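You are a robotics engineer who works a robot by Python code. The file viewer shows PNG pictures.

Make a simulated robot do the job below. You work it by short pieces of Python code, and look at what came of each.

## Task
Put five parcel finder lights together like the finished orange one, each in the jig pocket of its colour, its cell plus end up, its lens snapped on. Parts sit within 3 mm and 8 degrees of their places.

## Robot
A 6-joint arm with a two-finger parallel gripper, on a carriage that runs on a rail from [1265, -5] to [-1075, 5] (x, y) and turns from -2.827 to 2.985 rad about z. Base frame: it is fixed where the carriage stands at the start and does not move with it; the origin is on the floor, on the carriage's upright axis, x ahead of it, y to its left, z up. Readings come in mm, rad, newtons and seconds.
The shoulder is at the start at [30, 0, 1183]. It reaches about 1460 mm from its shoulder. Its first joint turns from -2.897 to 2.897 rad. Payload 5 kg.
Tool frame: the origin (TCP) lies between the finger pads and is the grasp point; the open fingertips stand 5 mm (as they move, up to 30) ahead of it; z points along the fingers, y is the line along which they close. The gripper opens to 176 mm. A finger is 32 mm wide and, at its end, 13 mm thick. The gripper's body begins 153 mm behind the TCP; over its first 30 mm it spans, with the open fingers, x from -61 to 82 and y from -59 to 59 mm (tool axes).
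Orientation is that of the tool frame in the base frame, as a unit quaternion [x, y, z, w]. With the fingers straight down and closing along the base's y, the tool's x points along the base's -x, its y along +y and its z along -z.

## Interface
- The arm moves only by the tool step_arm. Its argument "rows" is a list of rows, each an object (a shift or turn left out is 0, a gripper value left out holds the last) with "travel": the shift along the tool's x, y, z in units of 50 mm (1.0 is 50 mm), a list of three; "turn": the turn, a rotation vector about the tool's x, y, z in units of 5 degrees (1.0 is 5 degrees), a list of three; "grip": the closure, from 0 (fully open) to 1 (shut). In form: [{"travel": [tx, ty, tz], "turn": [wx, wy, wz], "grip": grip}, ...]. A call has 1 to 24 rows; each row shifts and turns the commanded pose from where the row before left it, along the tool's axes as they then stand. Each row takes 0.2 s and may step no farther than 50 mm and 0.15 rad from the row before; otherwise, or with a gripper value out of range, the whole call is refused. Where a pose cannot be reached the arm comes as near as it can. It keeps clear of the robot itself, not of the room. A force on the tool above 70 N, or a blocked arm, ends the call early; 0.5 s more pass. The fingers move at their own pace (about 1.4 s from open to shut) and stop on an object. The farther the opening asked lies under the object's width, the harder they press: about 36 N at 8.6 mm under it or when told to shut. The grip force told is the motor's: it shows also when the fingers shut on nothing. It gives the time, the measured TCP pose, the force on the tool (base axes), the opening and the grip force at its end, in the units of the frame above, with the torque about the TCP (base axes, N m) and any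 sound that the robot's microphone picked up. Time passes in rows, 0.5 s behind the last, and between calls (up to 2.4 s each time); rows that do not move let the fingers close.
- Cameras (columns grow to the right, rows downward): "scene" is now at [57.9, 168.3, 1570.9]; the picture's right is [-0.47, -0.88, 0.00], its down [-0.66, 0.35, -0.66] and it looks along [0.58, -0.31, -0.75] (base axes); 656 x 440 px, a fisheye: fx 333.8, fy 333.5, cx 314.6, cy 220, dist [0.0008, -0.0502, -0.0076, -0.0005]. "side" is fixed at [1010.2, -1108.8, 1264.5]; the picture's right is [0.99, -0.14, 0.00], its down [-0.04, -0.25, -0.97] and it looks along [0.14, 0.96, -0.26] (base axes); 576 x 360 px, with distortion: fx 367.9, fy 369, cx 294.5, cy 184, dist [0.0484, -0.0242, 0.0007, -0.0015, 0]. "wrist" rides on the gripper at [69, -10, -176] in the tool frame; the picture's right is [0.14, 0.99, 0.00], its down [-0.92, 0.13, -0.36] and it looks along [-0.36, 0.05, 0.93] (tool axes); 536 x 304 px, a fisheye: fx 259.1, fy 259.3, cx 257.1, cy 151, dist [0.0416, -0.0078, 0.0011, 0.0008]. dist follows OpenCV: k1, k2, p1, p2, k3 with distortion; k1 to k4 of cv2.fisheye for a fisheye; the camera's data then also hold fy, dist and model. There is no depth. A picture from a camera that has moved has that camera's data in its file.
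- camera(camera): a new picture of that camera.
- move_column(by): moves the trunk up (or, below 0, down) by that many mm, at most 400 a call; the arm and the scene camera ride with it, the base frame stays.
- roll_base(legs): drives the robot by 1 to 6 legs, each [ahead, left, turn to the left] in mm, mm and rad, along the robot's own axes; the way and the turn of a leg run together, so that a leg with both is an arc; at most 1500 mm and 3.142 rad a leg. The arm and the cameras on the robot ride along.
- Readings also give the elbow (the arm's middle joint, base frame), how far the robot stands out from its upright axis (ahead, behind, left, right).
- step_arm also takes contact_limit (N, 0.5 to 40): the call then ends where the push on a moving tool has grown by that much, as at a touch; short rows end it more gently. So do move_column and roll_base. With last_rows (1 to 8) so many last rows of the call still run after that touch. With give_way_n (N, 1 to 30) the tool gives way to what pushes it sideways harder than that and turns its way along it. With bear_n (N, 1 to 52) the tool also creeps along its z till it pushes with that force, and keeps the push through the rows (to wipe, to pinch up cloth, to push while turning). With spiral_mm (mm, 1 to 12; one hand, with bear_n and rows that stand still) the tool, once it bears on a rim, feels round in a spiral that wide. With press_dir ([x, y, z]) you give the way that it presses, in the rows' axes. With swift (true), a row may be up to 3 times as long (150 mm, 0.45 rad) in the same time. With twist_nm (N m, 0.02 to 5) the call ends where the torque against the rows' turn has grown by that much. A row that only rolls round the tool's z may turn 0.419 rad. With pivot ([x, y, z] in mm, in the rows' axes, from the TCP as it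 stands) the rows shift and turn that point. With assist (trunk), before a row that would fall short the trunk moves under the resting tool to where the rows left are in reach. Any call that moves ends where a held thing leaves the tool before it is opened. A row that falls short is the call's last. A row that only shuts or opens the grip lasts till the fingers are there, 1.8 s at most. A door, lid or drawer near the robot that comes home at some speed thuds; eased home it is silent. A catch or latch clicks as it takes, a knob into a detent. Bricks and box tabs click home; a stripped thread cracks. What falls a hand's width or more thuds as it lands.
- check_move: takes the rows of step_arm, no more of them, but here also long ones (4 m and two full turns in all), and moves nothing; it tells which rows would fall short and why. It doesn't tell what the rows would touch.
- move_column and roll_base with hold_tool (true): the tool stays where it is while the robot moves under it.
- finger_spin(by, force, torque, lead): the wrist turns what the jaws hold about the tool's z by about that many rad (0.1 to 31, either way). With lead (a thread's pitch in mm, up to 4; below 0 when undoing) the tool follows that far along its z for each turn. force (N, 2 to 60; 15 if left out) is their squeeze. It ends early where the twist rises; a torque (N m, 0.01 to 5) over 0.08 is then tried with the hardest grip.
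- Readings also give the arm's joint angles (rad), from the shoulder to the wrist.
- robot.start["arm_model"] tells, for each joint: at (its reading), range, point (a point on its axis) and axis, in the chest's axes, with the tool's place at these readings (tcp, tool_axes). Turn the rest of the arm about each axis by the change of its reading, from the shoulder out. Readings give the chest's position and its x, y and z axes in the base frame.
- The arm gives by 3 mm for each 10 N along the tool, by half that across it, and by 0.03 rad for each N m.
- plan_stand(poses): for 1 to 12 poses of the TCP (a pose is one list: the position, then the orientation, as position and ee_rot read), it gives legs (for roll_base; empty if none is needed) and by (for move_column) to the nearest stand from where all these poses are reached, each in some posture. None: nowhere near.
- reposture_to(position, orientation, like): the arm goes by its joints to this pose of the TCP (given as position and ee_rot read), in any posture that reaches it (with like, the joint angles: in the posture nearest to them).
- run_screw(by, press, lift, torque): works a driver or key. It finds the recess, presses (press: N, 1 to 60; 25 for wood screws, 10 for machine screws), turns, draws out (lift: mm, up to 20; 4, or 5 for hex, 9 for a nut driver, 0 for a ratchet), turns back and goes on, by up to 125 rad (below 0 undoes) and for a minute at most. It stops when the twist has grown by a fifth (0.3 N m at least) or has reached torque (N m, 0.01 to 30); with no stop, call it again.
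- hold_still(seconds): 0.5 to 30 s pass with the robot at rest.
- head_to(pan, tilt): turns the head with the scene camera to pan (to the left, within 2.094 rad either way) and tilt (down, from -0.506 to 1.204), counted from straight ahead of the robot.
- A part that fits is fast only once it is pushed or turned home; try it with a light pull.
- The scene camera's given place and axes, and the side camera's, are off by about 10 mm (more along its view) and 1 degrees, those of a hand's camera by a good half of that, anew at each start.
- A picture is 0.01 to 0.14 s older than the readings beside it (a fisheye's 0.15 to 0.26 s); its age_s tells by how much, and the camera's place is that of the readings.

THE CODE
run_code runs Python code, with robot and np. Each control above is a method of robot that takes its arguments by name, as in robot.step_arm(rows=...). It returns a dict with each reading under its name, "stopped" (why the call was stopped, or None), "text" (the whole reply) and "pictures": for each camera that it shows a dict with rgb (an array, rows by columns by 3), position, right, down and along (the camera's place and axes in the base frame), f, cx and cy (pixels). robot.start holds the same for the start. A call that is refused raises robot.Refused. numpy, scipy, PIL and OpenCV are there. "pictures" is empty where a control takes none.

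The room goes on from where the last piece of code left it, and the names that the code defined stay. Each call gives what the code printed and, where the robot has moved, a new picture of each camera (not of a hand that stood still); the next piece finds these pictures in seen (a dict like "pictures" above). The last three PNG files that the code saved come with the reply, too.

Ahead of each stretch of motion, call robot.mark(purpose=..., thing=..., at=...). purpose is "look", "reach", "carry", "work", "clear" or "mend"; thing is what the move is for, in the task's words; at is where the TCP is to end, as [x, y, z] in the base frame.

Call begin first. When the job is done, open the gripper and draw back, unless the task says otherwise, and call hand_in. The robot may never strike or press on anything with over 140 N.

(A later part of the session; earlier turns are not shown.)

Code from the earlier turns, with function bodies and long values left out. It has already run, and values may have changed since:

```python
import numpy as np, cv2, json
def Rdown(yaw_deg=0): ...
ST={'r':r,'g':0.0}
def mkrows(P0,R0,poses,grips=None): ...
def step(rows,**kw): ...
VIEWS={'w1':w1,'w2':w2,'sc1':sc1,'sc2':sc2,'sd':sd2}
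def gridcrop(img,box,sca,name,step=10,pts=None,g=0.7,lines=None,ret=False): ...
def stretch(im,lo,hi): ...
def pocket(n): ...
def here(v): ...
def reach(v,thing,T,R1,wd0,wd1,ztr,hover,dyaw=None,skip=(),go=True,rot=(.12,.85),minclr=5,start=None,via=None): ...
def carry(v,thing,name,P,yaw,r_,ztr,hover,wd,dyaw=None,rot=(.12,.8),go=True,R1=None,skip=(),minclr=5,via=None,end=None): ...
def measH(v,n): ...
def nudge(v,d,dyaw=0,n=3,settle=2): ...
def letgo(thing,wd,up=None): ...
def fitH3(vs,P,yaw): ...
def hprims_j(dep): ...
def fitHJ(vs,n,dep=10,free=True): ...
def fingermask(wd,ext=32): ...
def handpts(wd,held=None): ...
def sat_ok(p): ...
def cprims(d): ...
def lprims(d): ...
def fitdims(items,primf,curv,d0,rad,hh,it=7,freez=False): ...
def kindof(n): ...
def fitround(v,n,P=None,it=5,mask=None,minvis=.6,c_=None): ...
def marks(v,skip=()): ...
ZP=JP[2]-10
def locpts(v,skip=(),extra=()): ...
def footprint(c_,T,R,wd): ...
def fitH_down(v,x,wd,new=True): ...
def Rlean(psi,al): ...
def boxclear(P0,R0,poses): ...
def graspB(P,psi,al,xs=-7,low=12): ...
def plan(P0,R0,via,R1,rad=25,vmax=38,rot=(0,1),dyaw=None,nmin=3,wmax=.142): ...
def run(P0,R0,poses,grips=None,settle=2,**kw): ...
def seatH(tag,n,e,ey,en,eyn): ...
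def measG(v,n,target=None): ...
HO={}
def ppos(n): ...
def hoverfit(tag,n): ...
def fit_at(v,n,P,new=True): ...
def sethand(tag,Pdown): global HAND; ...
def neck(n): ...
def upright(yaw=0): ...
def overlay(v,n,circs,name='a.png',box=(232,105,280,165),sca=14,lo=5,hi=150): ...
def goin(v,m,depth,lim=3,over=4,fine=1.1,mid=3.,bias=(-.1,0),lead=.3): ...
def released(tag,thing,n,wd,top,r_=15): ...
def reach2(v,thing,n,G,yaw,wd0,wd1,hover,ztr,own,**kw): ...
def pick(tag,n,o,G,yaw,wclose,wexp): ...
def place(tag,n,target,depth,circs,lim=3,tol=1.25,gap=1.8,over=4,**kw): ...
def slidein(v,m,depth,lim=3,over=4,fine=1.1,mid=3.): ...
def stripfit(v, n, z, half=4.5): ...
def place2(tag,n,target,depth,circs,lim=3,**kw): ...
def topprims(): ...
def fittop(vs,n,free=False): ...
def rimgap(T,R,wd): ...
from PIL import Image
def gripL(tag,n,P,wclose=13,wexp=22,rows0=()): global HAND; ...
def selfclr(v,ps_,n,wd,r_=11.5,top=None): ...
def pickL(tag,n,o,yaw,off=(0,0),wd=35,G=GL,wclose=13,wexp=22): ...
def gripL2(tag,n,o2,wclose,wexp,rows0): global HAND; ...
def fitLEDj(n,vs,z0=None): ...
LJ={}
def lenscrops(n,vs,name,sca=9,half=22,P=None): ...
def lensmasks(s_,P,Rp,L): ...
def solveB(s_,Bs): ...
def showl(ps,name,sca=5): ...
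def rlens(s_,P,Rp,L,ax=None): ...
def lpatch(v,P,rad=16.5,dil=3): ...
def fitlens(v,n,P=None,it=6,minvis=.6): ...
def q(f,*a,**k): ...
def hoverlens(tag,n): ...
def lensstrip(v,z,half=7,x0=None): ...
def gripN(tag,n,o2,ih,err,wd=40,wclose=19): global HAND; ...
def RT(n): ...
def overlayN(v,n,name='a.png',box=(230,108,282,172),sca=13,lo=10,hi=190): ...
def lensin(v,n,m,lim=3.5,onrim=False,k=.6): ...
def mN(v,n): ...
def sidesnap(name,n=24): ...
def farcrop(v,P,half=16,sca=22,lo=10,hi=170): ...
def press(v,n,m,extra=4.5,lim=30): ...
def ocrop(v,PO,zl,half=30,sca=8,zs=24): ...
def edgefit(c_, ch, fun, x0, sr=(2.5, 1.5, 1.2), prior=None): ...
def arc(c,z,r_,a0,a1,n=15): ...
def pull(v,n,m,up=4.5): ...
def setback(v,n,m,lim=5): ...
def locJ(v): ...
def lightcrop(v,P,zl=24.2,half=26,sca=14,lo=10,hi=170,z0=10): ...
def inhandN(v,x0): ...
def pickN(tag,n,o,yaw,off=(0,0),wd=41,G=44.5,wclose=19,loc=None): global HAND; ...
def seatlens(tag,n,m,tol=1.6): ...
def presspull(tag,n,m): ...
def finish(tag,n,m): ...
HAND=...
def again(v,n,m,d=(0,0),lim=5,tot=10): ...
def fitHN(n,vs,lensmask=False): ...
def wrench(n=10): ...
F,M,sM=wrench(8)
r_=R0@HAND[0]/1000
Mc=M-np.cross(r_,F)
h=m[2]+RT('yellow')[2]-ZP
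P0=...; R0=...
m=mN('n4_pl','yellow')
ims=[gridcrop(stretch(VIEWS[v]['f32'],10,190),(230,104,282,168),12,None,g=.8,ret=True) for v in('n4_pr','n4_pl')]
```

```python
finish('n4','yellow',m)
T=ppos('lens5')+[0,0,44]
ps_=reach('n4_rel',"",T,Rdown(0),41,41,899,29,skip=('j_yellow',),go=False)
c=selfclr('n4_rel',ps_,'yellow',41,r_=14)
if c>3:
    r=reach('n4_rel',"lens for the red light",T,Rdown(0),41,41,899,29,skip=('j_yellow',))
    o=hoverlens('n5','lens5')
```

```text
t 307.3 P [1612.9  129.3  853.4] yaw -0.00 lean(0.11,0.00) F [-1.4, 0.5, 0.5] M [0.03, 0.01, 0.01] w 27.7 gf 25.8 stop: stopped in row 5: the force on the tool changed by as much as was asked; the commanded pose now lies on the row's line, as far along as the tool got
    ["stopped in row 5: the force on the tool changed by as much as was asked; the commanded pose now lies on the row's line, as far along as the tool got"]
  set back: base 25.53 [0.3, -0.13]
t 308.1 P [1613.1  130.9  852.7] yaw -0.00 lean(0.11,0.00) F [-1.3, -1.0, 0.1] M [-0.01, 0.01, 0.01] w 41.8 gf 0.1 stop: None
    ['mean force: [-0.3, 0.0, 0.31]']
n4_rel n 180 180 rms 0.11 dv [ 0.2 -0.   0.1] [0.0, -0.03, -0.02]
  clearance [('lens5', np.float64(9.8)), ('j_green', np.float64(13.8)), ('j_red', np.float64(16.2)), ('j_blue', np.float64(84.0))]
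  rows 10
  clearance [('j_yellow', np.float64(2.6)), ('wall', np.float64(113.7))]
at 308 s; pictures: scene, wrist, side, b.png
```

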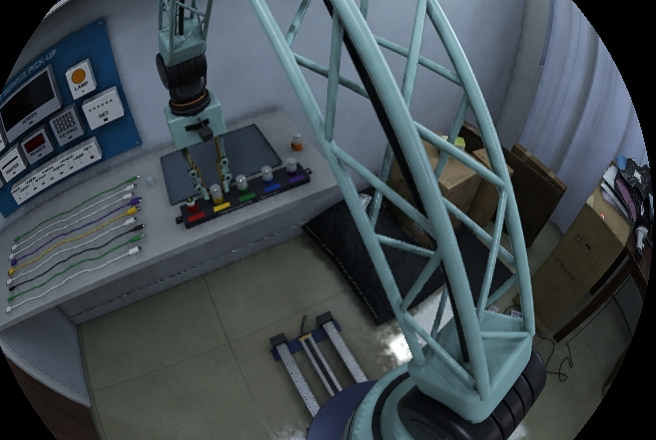

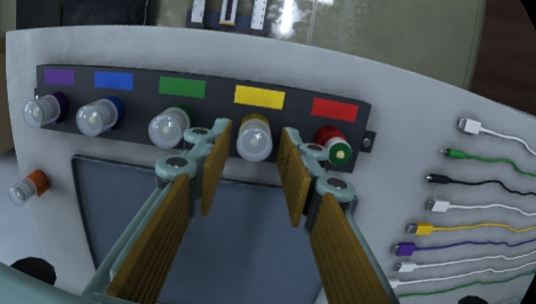

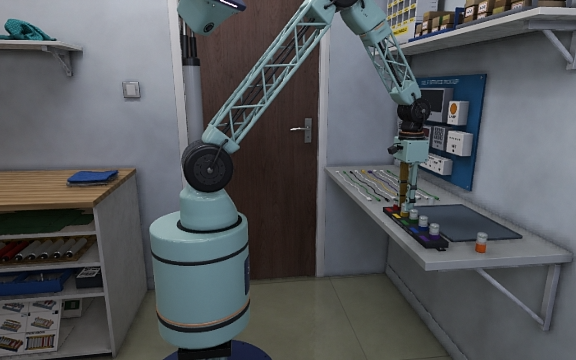

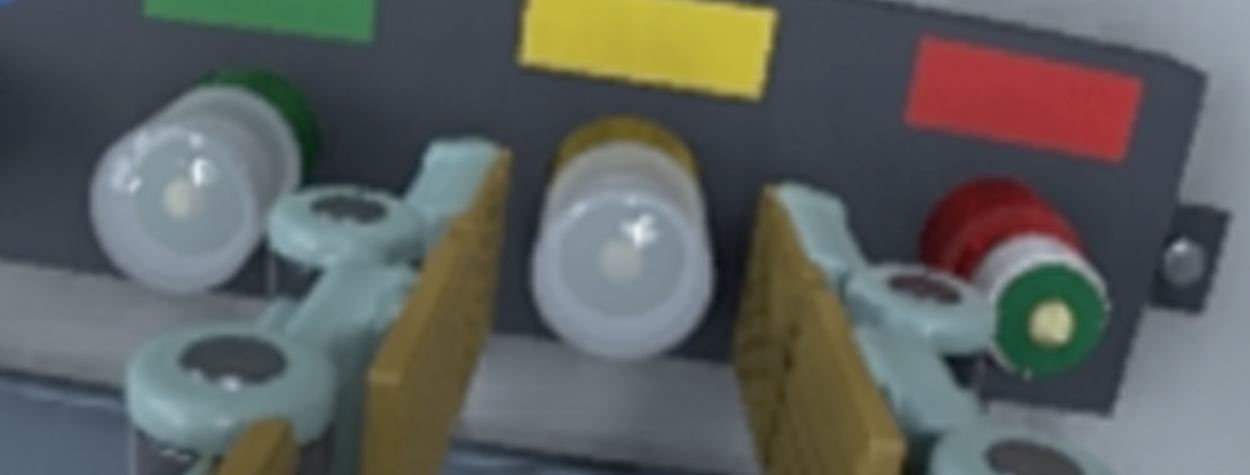

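```python
P0,_=here('n4_rel');via=[[P0[0],P0[1],900],[1675,150,900],[T[0],T[1],895],T+[0,0,29]]
ps_=reach('n4_rel',"",T,Rdown(0),41,41,899,29,skip=('j_yellow',),go=False,via=via)
c=selfclr('n4_rel',ps_,'yellow',41,r_=14)
if c>3:
    r=reach('n4_rel',"lens for the red light",T,Rdown(0),41,41,899,29,skip=('j_yellow',),via=via)
    o=hoverlens('n5','lens5')
```

```text
clearance [('lens5', np.float64(9.8)), ('j_green', np.float64(13.8)), ('j_red', np.float64(16.2)), ('j_blue', np.float64(84.0))]
  rows 10
  clearance [('j_yellow', np.float64(4.2)), ('wall', np.float64(113.7))]
  clearance [('lens5', np.float64(9.8)), ('j_green', np.float64(13.8)), ('j_red', np.float64(16.2)), ('j_blue', np.float64(84.0))]
  rows 10
t 311.0 P [1811.3  304.4  852. ] yaw -0.00 lean(0.11,0.00) F [0.3, 0.0, -0.4] M [0.02, -0.02, 0.0] w 41.8 gf 0.1 stop: None
    ['mean force: [-0.07, 0.22, -0.61]']
  err vs aim [ 1.  -1.4  1.6] [0.0, -0.11, -0.0]
  loc n5_hover [] res [] tool [1810.9  304.5  851.3]
   lens5 [1811.1  306.3  777.4] moved [0.8 0.5] rms 2.5 tool [1810.9  304.5  851.3]
at 311 s; pictures: scene, wrist, side, a.png
```

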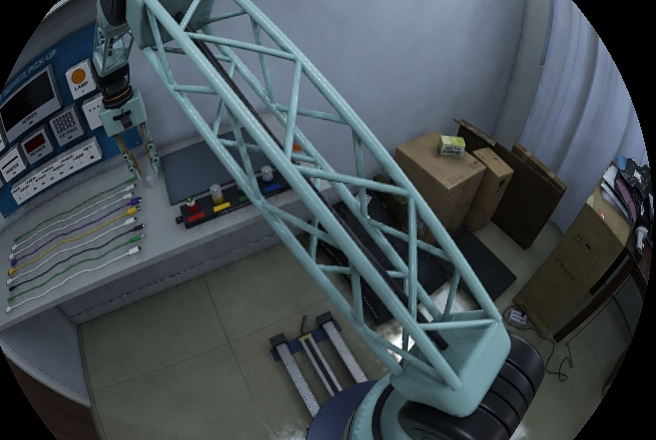

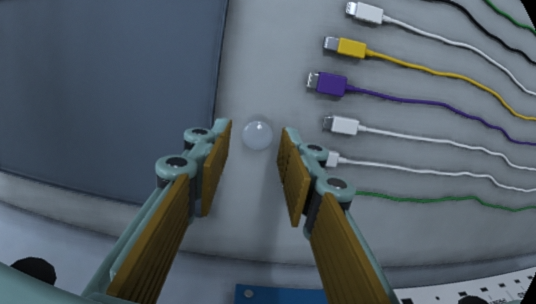

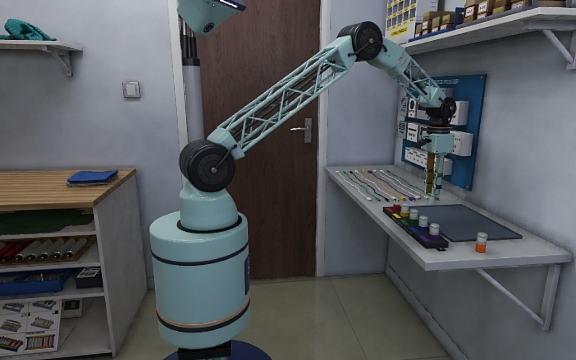

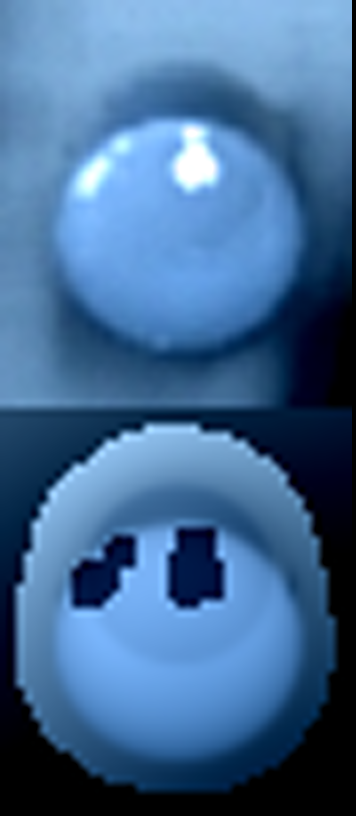

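```python
ok=pickN('n5','lens5',o,0,(0,0),G=43.5);print(ok)
x,sg,rms,ps=fitLEDj('red',['n4_pk','n4_pk2','n4_pr','n4_pl','n4_sb','n3_pk','n3_in']);print('red LED',x,LJ['red'],neck('red'),pocket('red'),len(ps))
if ok:
    e=inhandN('n5_grip',HAND[0])
    if np.linalg.norm(e-HAND[0])<2.5:
        HAND=(np.array([(e[0]+HAND[0][0])/2,0,(e[2]+HAND[0][2])/2+.2]),HAND[1])
        r=carry('n5_grip',"lens onto the red light",'lens5',RT('red'),0,14,902,11,28,R1=upright(),end=19,skip=('j_red',))
        m=measG('n5_pk','red',RT('red'));overlayN('n5_pk','red',box=(230,104,282,168),name='b.png')
```

```text
rim gap 10.6
  clearance [('wall', np.float64(112.9)), ('j_red', np.float64(174.3)), ('j_yellow', np.float64(206.4)), ('j_green', np.float64(254.6))]
t 313.0 P [1811.3  307.4  821.5] yaw -0.00 lean(0.11,0.00) F [-0.1, -0.4, 0.1] M [-0.03, -0.01, -0.02] w 41.8 gf 0.1 stop: None
  err vs aim [0.2 1.1 0.6] [-0.0, -0.11, 0.0]
  loc n5_down [] res [] tool [1809.7  307.6  822.5]
  down [1810.4  306.6  777.4] rms 3.8 in tool [-0.63, -1.07, 45.11]
t 314.0 P [1811.7  307.3  821.7] yaw -0.00 lean(0.11,0.00) F [0.7, 0.1, 0.4] M [-0.01, 0.0, -0.04] w 28.0 gf 28.4 stop: None
    ['mean force: [0.2, 0.13, 0.0]']
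  loc n5_grip [] res [] tool [1810.1  307.5  822.7]
  HAND [-0.26, 0.0, 45.26]
  strip x -0.97 rms 2.2 (was -0.63)
  HAND [-0.8, 0.0, 45.18]
  edge fit n5_grip [-1.47, -0.01, 45.72] 0.33
True
red LED [1611.4  203.1  819.8] [1611.5  203.4  819.5] [1610.9  202.4  815. ] [1611.1  202.   795.4] 7
  edge fit n5_grip [-1.47, -0.01, 45.72] 0.33
  clearance [('j_yellow', np.float64(34.1)), ('j_green', np.float64(98.8)), ('wall', np.float64(114.0)), ('j_blue', np.float64(167.2))]
  rows 10
t 316.7 P [1611.1  201.3  885.2] yaw -0.00 lean(0.11,0.00) F [-0.2, 0.4, 0.0] M [-0.03, -0.03, -0.03] w 28.0 gf 28.3 stop: None
    ['mean force: [-0.41, 0.29, 0.06]']
  err vs aim [ 0.8 -2.1 -1.1] [0.0, -0.06, 0.0]
n5_pk n 180 180 rms 0.11 dv [0.6 0.5 0.1] [-0.0, -0.18, 0.02]
  offset [0.69, -2.33, 9.83]
at 317 s; pictures: scene, wrist, side, a.png, b.png
```

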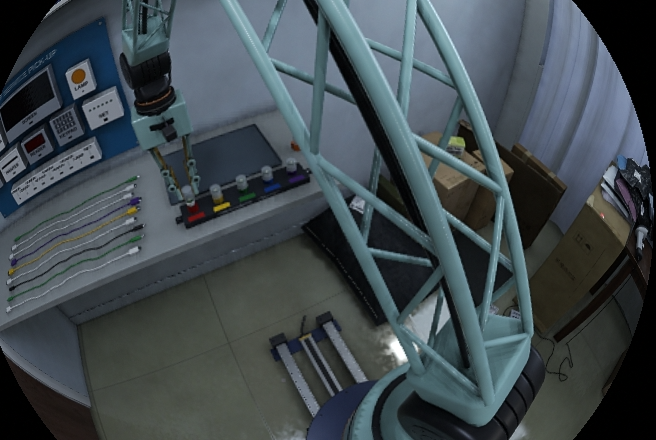

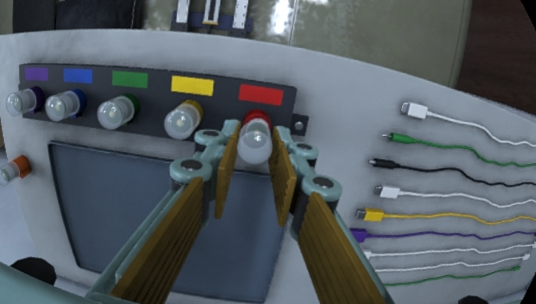

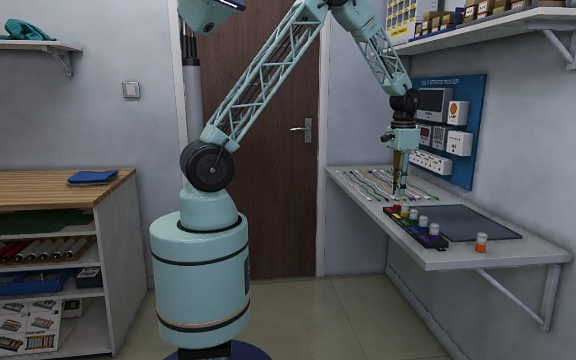

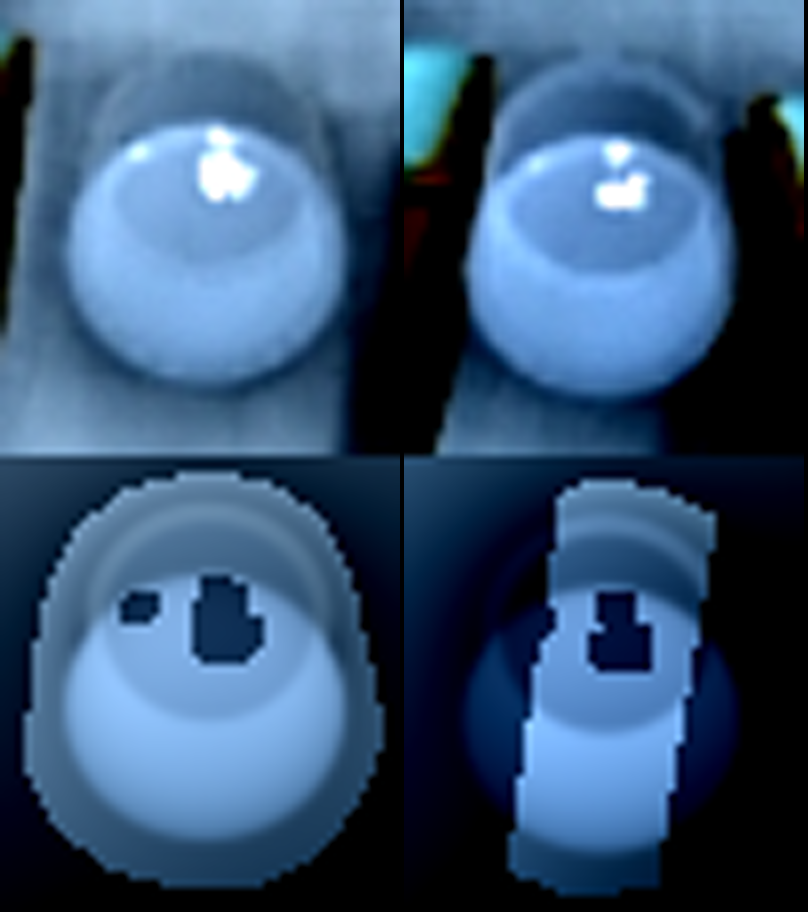

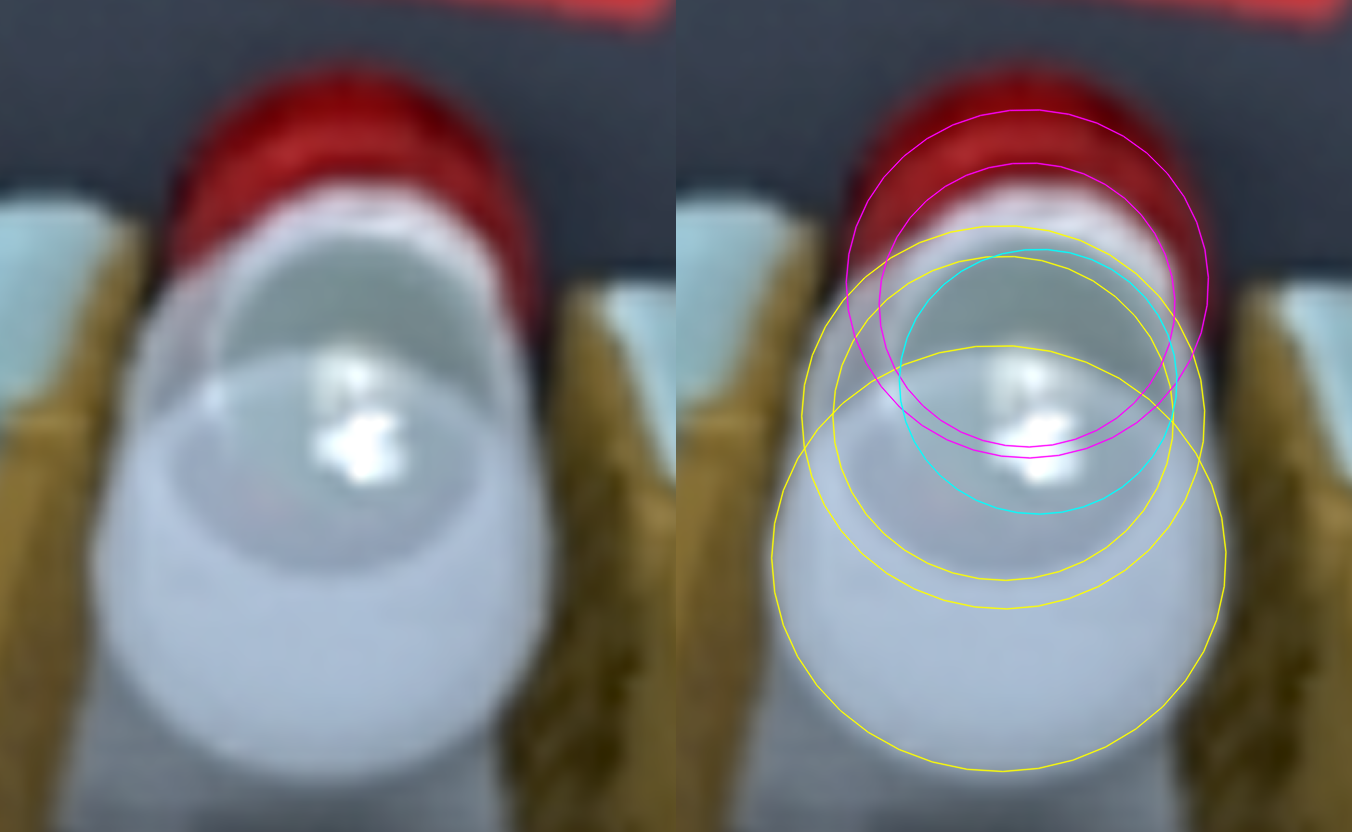

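```python
LJ['red']=np.array([1611.4,203.15,819.7]);HO['red']=np.array([-.25,0.,0]);m=q(measG,'n5_pk','red',RT('red'))
nudge('n5_pk',[-.58*m[0],-.58*m[1],4.2-m[2]],0,n=3);m=measG('n5_pk2','red',RT('red'));overlayN('n5_pk2','red','b.png',box=(230,104,282,168))
if np.linalg.norm(m[:2])<2:
    lensin('n5_pk2','red',m);snapped='snap' in ST['r']['text'];m=mN('n5_in','red')
    if snapped and m[2]+RT('red')[2]-ZP<27.6: m=presspull('n5','red',m)
```

```text
t 317.8 P [1610.7  203.3  880.4] yaw -0.00 lean(0.11,0.00) F [0.1, -0.6, -0.1] M [-0.01, 0.02, 0.02] w 28.0 gf 28.1 stop: None
    ['mean force: [0.42, 0.33, -0.25]']
n5_pk2 n 180 180 rms 0.10 dv [ 0.8 -0.4  0.1] [0.0, -0.02, -0.18]
  offset [0.12, -0.17, 4.48]
t 320.7 P [1609.4  204.1  858.8] yaw -0.00 lean(0.11,0.00) F [1.2, 0.7, -0.1] M [0.02, 0.01, 0.02] w 28.0 gf 27.6 stop: stopped in row 12: the force on the tool changed by as much as was asked; the commanded pose now lies on the row's line, as far along as the tool got
    ["stopped in row 12: the force on the tool changed by as much as was asked; the commanded pose now lies on the row's line, as far along as the tool got"]
n5_in n 180 180 rms 0.11 dv [-0.8  0.5 -0.6] [0.0, -0.04, -0.06]
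  offset [-0.53, 0.59, -15.5]
  to neck [0.01, 1.74] base above housing base 28.96
at 321 s; pictures: scene, wrist, side, b.png, a.png
```

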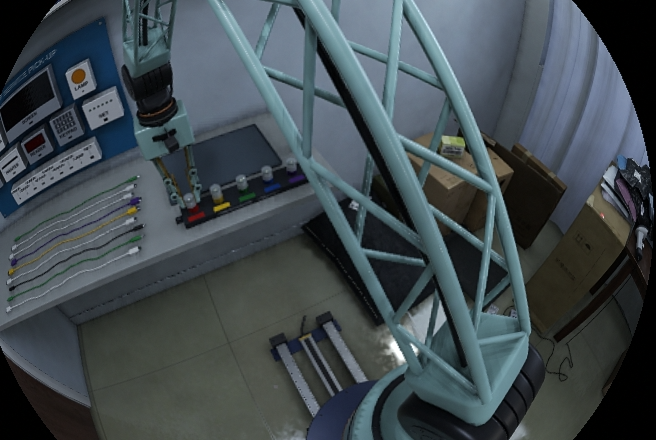

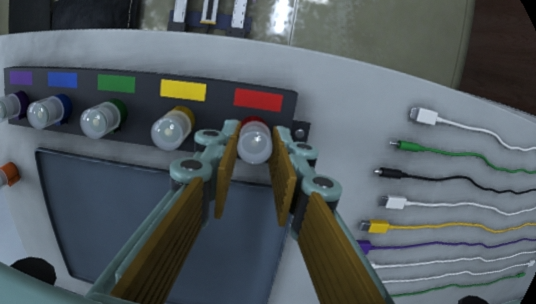

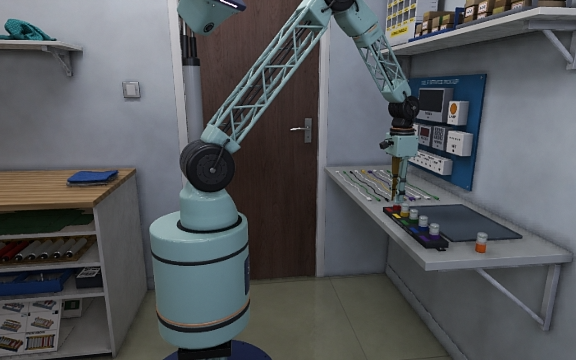

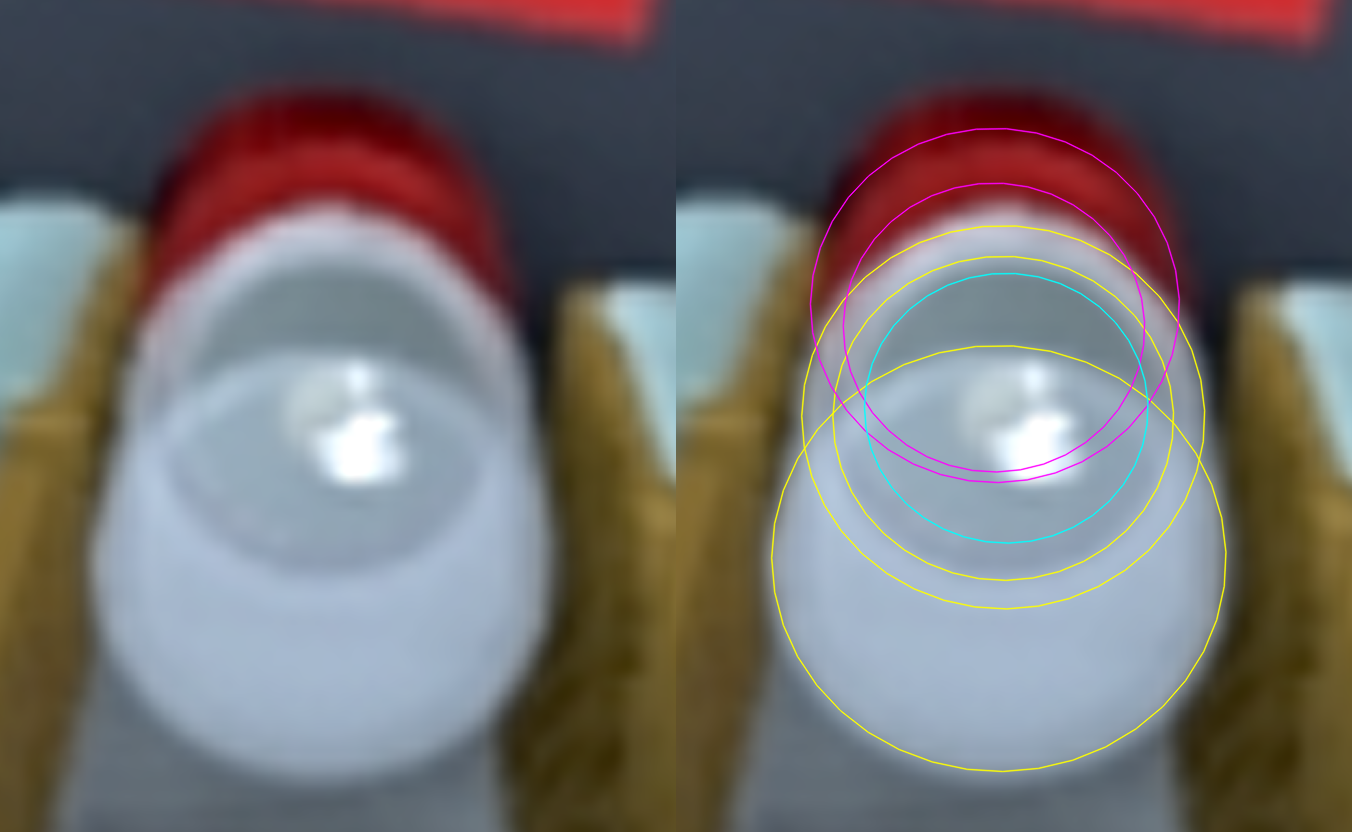

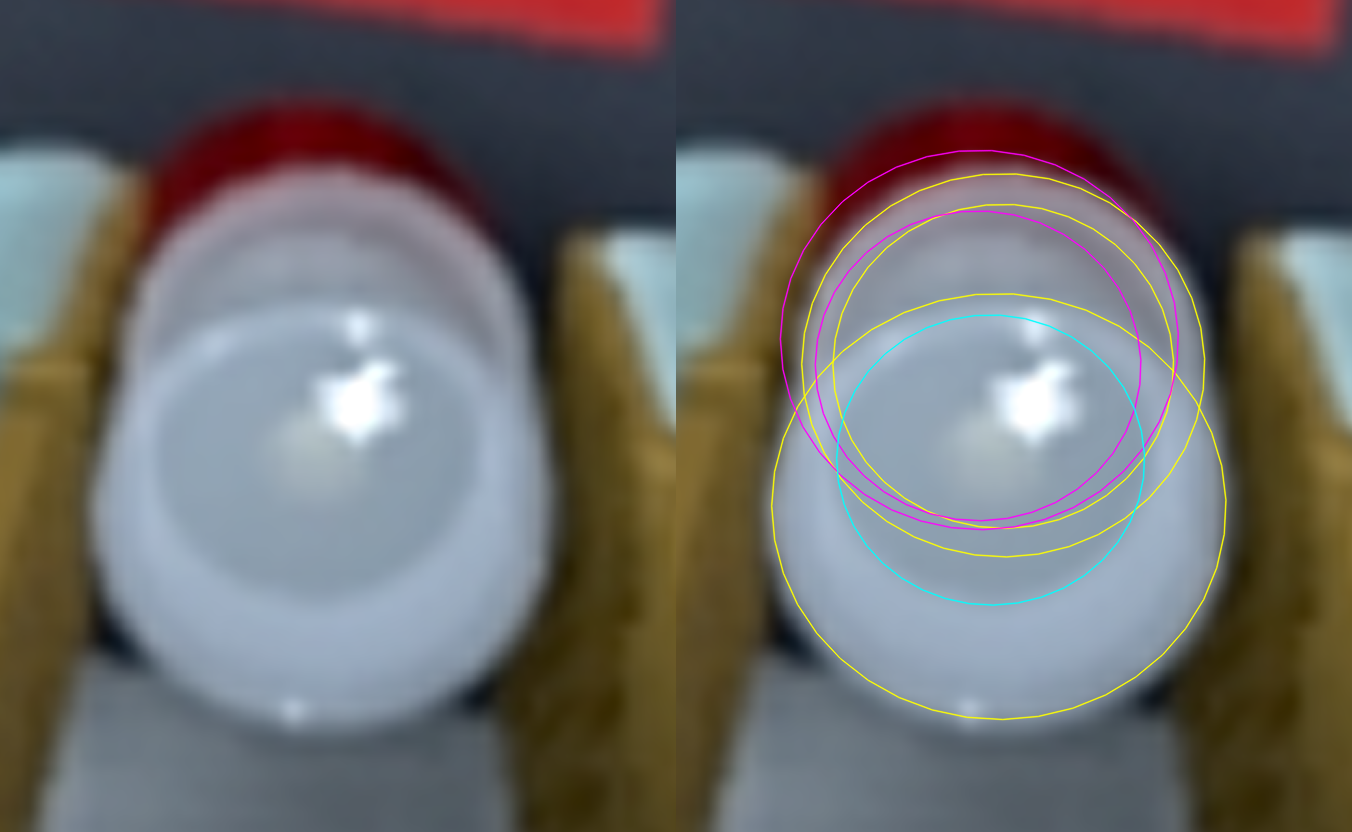

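```python
P0,R0=here('n5_in');d=np.array([-.1,-1.45,0])
poses=[(P0+d*.6+[0,0,.5],R0),(P0+d+[0,0,.3],R0)]+[(P0+d-[0,0,z],R0) for z in np.arange(.6,10.5,1.1)]
step(mkrows(P0,R0,poses),contact_limit=4);snapped='snap' in ST['r']['text'];VIEWS['n5_in0']=VIEWS['n5_in'];m=mN('n5_in','red')
if snapped and m[2]+RT('red')[2]-ZP<27.6:
    m=presspull('n5','red',m)
```

```text
t 322.2 P [1610.4  201.   859.7] yaw -0.00 lean(0.11,0.00) F [0.3, 0.2, 0.6] M [0.0, 0.0, -0.04] w 28.0 gf 27.9 stop: stopped in row 5: the force on the tool changed by as much as was asked; the commanded pose now lies on the row's line, as far along as the tool got
    ["stopped in row 5: the force on the tool changed by as much as was asked; the commanded pose now lies on the row's line, as far along as the tool got"]
n5_in n 180 180 rms 0.09 dv [-0.8 -0.2  0.5] [-0.0, 0.0, 0.06]
  offset [-0.61, -2.27, -15.69]
  to neck [-0.07, -1.12] base above housing base 28.76
at 322 s; pictures: scene, wrist, side, a.png
```

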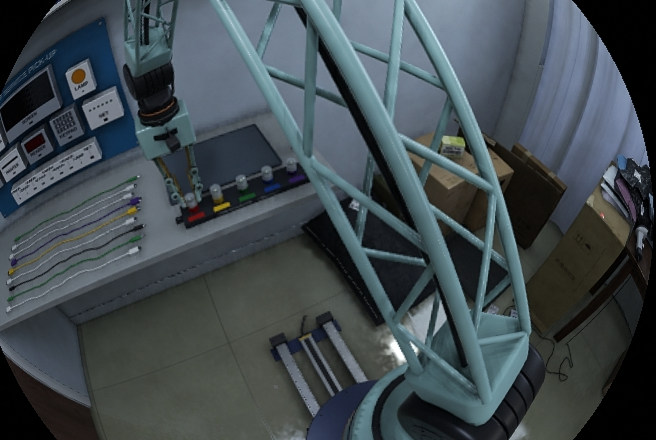

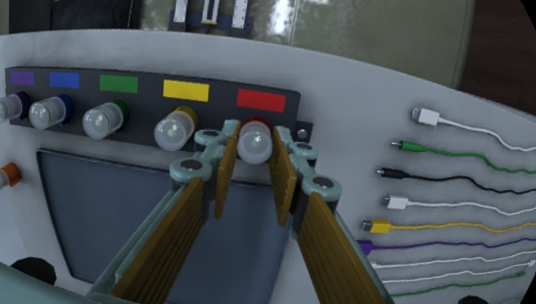

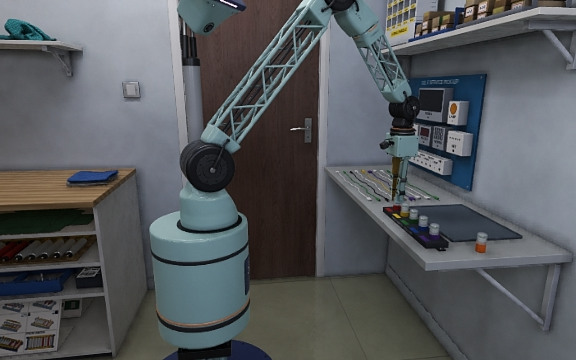

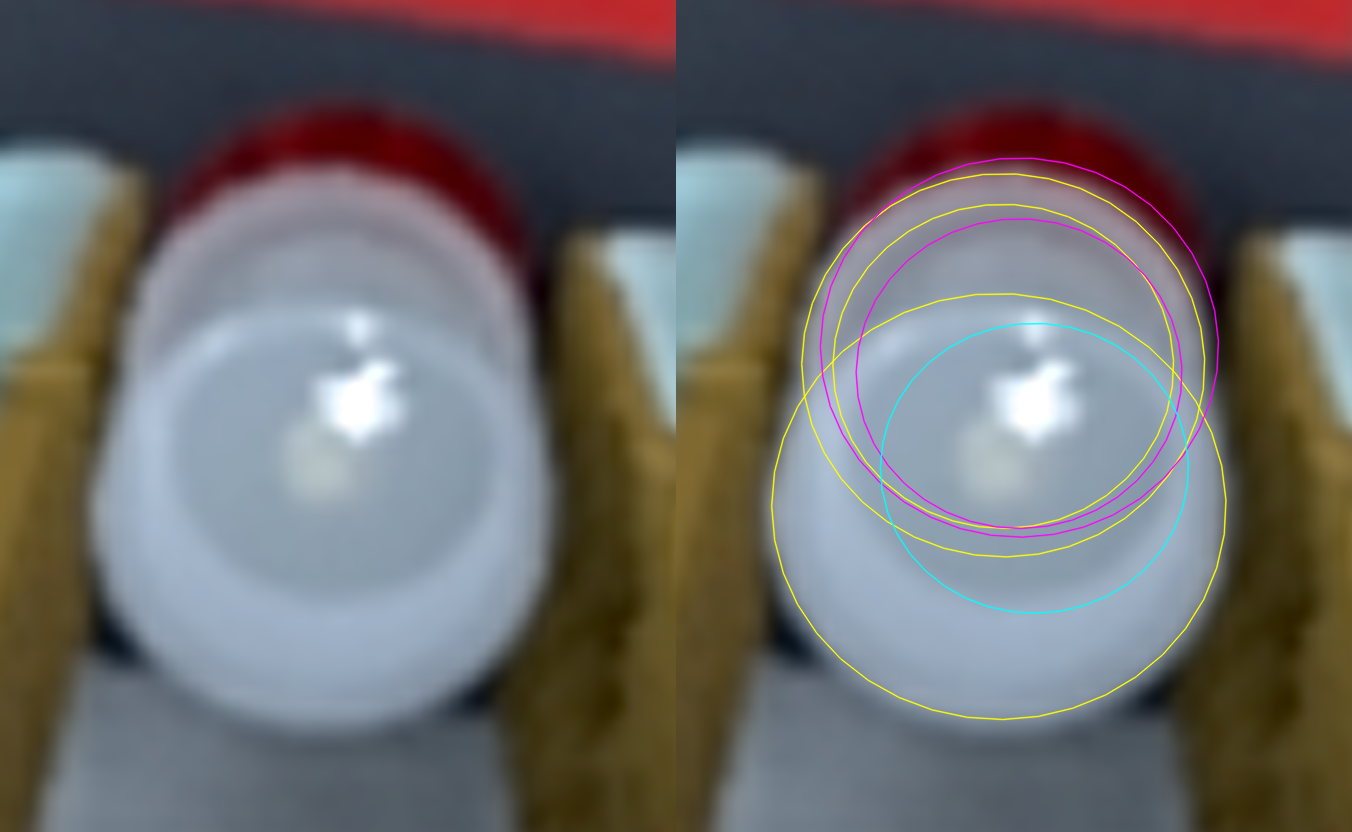

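```python
P0,R0=here('n5_in');d=np.array([-.1,.75,0])
poses=[(P0+d*.5+[0,0,.1],R0),(P0+d*.85-[0,0,.3],R0)]+[(P0+d-[0,0,z],R0) for z in np.arange(.9,10.5,1.1)]
step(mkrows(P0,R0,poses),contact_limit=4);snapped='snap' in ST['r']['text'];VIEWS['n5_in1']=VIEWS['n5_in'];m=mN('n5_in','red')
if snapped and m[2]+RT('red')[2]-ZP<27.6:
    m=presspull('n5','red',m)
```

```text
t 323.8 P [1609.6  201.8  860.1] yaw -0.00 lean(0.11,0.00) F [0.8, 0.3, 1.0] M [-0.02, 0.0, 0.0] w 28.0 gf 28.0 stop: stopped in row 5: the force on the tool changed by as much as was asked; the commanded pose now lies on the row's line, as far along as the tool got
    ["stopped in row 5: the force on the tool changed by as much as was asked; the commanded pose now lies on the row's line, as far along as the tool got"]
n5_in n 180 180 rms 0.09 dv [-0.1  0.7 -0.7] [0.0, -0.04, 0.03]
  offset [-0.67, -1.01, -15.54]
  to neck [-0.13, 0.14] base above housing base 28.91
at 324 s; pictures: scene, wrist, side, a.png
```

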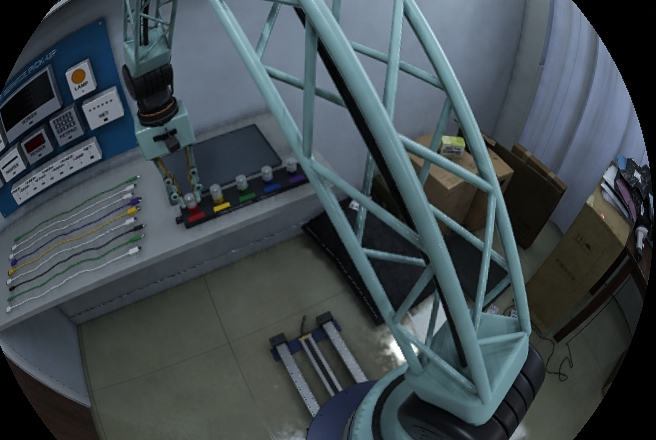

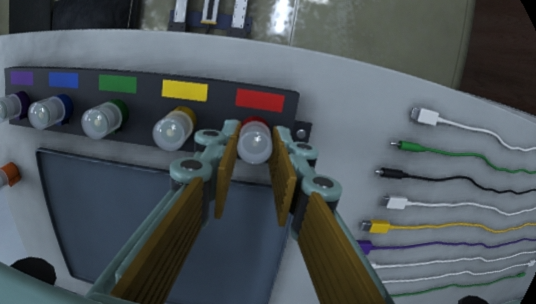

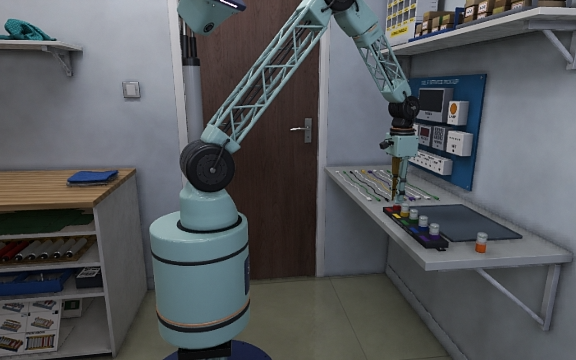

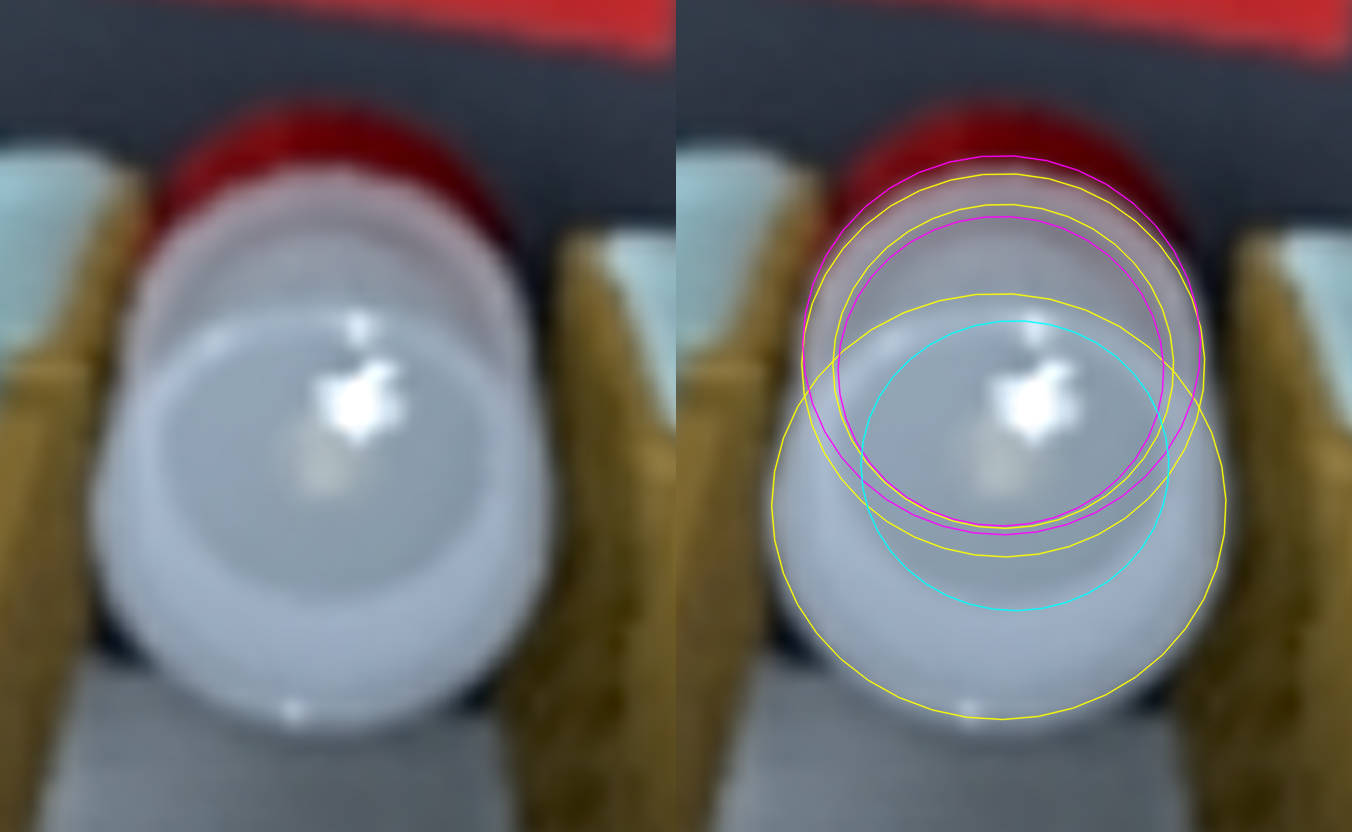

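```python
P0,R0=here('n5_in')
robot.mark(purpose="work",thing="press the red light's lens home",at=np.round(P0-[0,0,4.5],0).tolist())
r=step(mkrows(P0,R0,[(P0-[0,0,z],R0) for z in(1,2)])+[{'travel':[0,0,0]}]*2,contact_limit=12)
m=mN('n5_in','red');h=m[2]+RT('red')[2]-ZP
if r['wrist_force'][2]>2.5:
    F,M,sM=wrench(6);r_=R0@HAND[0]/1000;Mc=M-np.cross(r_,F)
    print(F.round(2).tolist(),M.round(3).tolist(),sM.round(3).tolist(),'contact at',(np.array([-Mc[1],Mc[0]])/F[2]*1000).round(1))
```

```text
t 324.7 P [1609.1  202.1  859.9] yaw 0.00 lean(0.11,-0.11) F [0.8, -0.4, 2.9] M [-0.04, -0.04, 0.05] w 28.0 gf 28.1 stop: None
    ['mean force: [0.55, -0.31, 2.95]']
n5_in n 180 180 rms 0.10 dv [-0.5 -1.6 -0.5] [0.0, -0.01, 0.08]
  offset [-1.0, -0.7, -15.85]
  to neck [-0.47, 0.45] base above housing base 28.60
[0.53, -0.1, 2.52] [-0.03, -0.032, -0.002] [0.007, 0.006, 0.009] contact at [  1.8 -10.2]
at 328 s; pictures: scene, wrist, side, a.png
```

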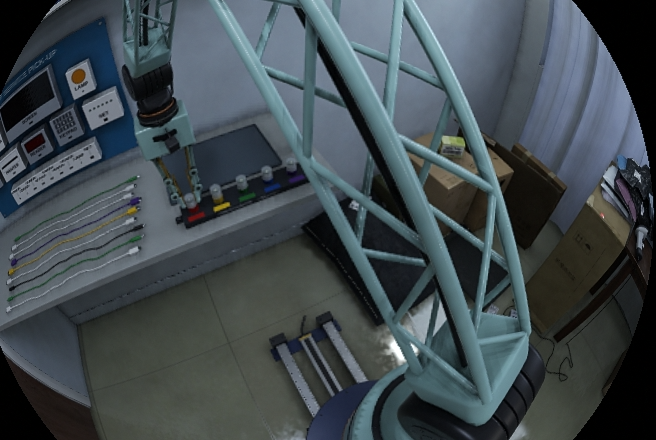

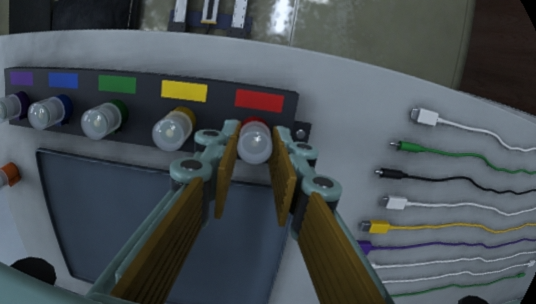

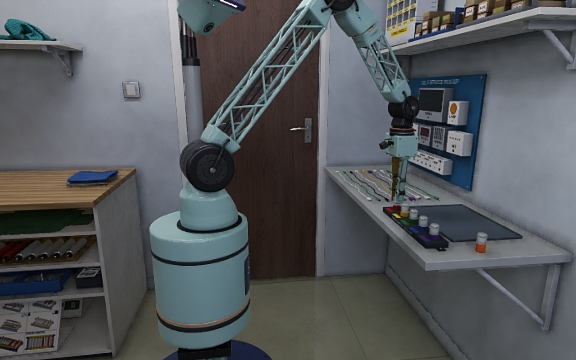

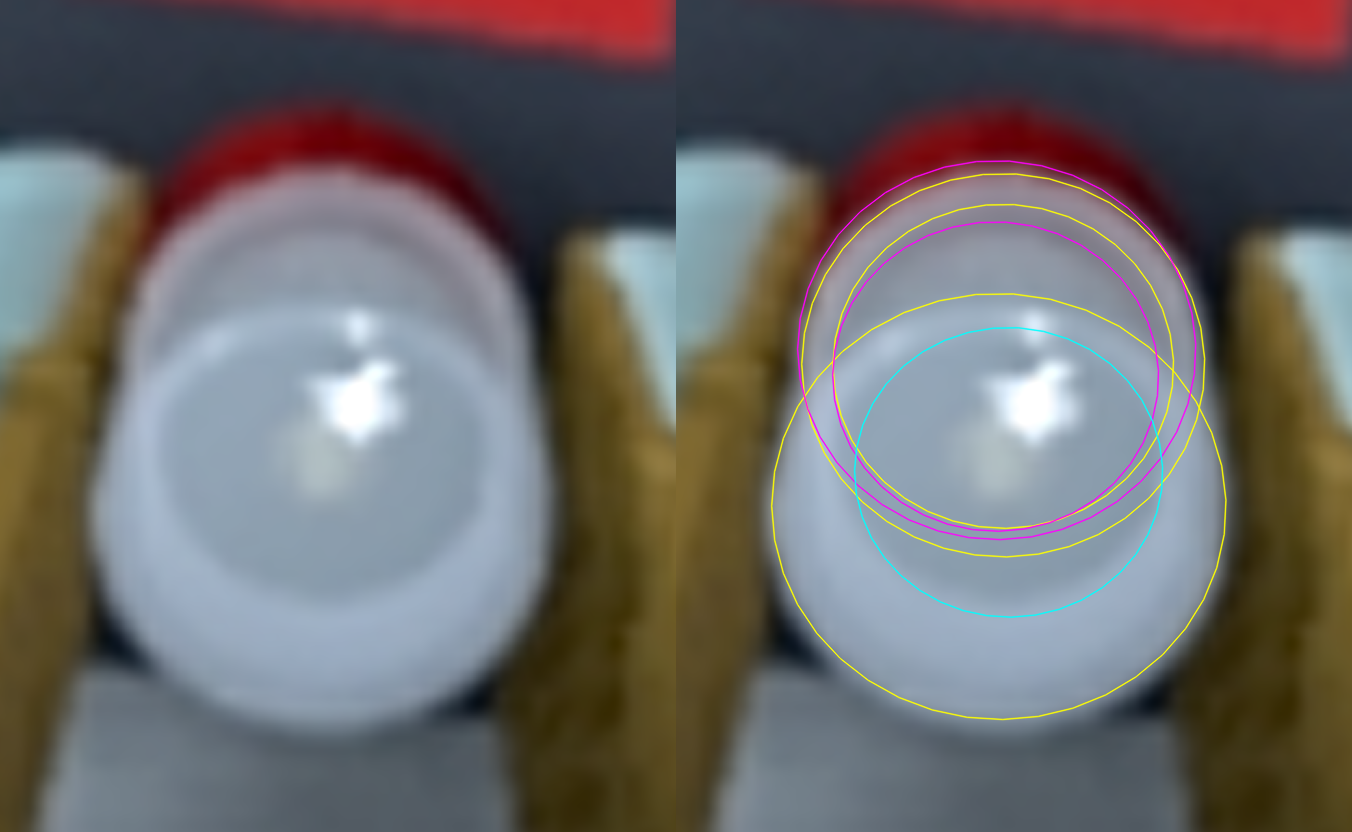

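```python
P0,R0=here('n5_in');d=np.array([.4,-.9,0])
poses=[(P0+d*f_-[0,0,z],R0) for f_,z in[(.35,0),(.7,.2),(1,.5)]]+[(P0+d-[0,0,z],R0) for z in np.arange(1.4,9.5,1.1)]
step(mkrows(P0,R0,poses),contact_limit=5);snapped='snap' in ST['r']['text'];VIEWS['n5_in2']=VIEWS['n5_in'];m=mN('n5_in','red')
if snapped and m[2]+RT('red')[2]-ZP<27.6:
    m=presspull('n5','red',m)
```

```text
t 329.4 P [1610.4  203.2  859.5] yaw -0.00 lean(0.11,0.00) F [0.1, 0.7, 0.9] M [0.01, 0.03, -0.04] w 28.0 gf 27.9 stop: stopped in row 6: the force on the tool changed by as much as was asked; the commanded pose now lies on the row's line, as far along as the tool got
    ["stopped in row 6: the force on the tool changed by as much as was asked; the commanded pose now lies on the row's line, as far along as the tool got"]
n5_in n 180 180 rms 0.10 dv [ 0.3 -0.2 -0.4] [-0.0, 0.02, 0.01]
  offset [-0.02, -1.56, -16.23]
  to neck [0.51, -0.41] base above housing base 28.23
at 329 s; pictures: scene, wrist, side, a.png
```

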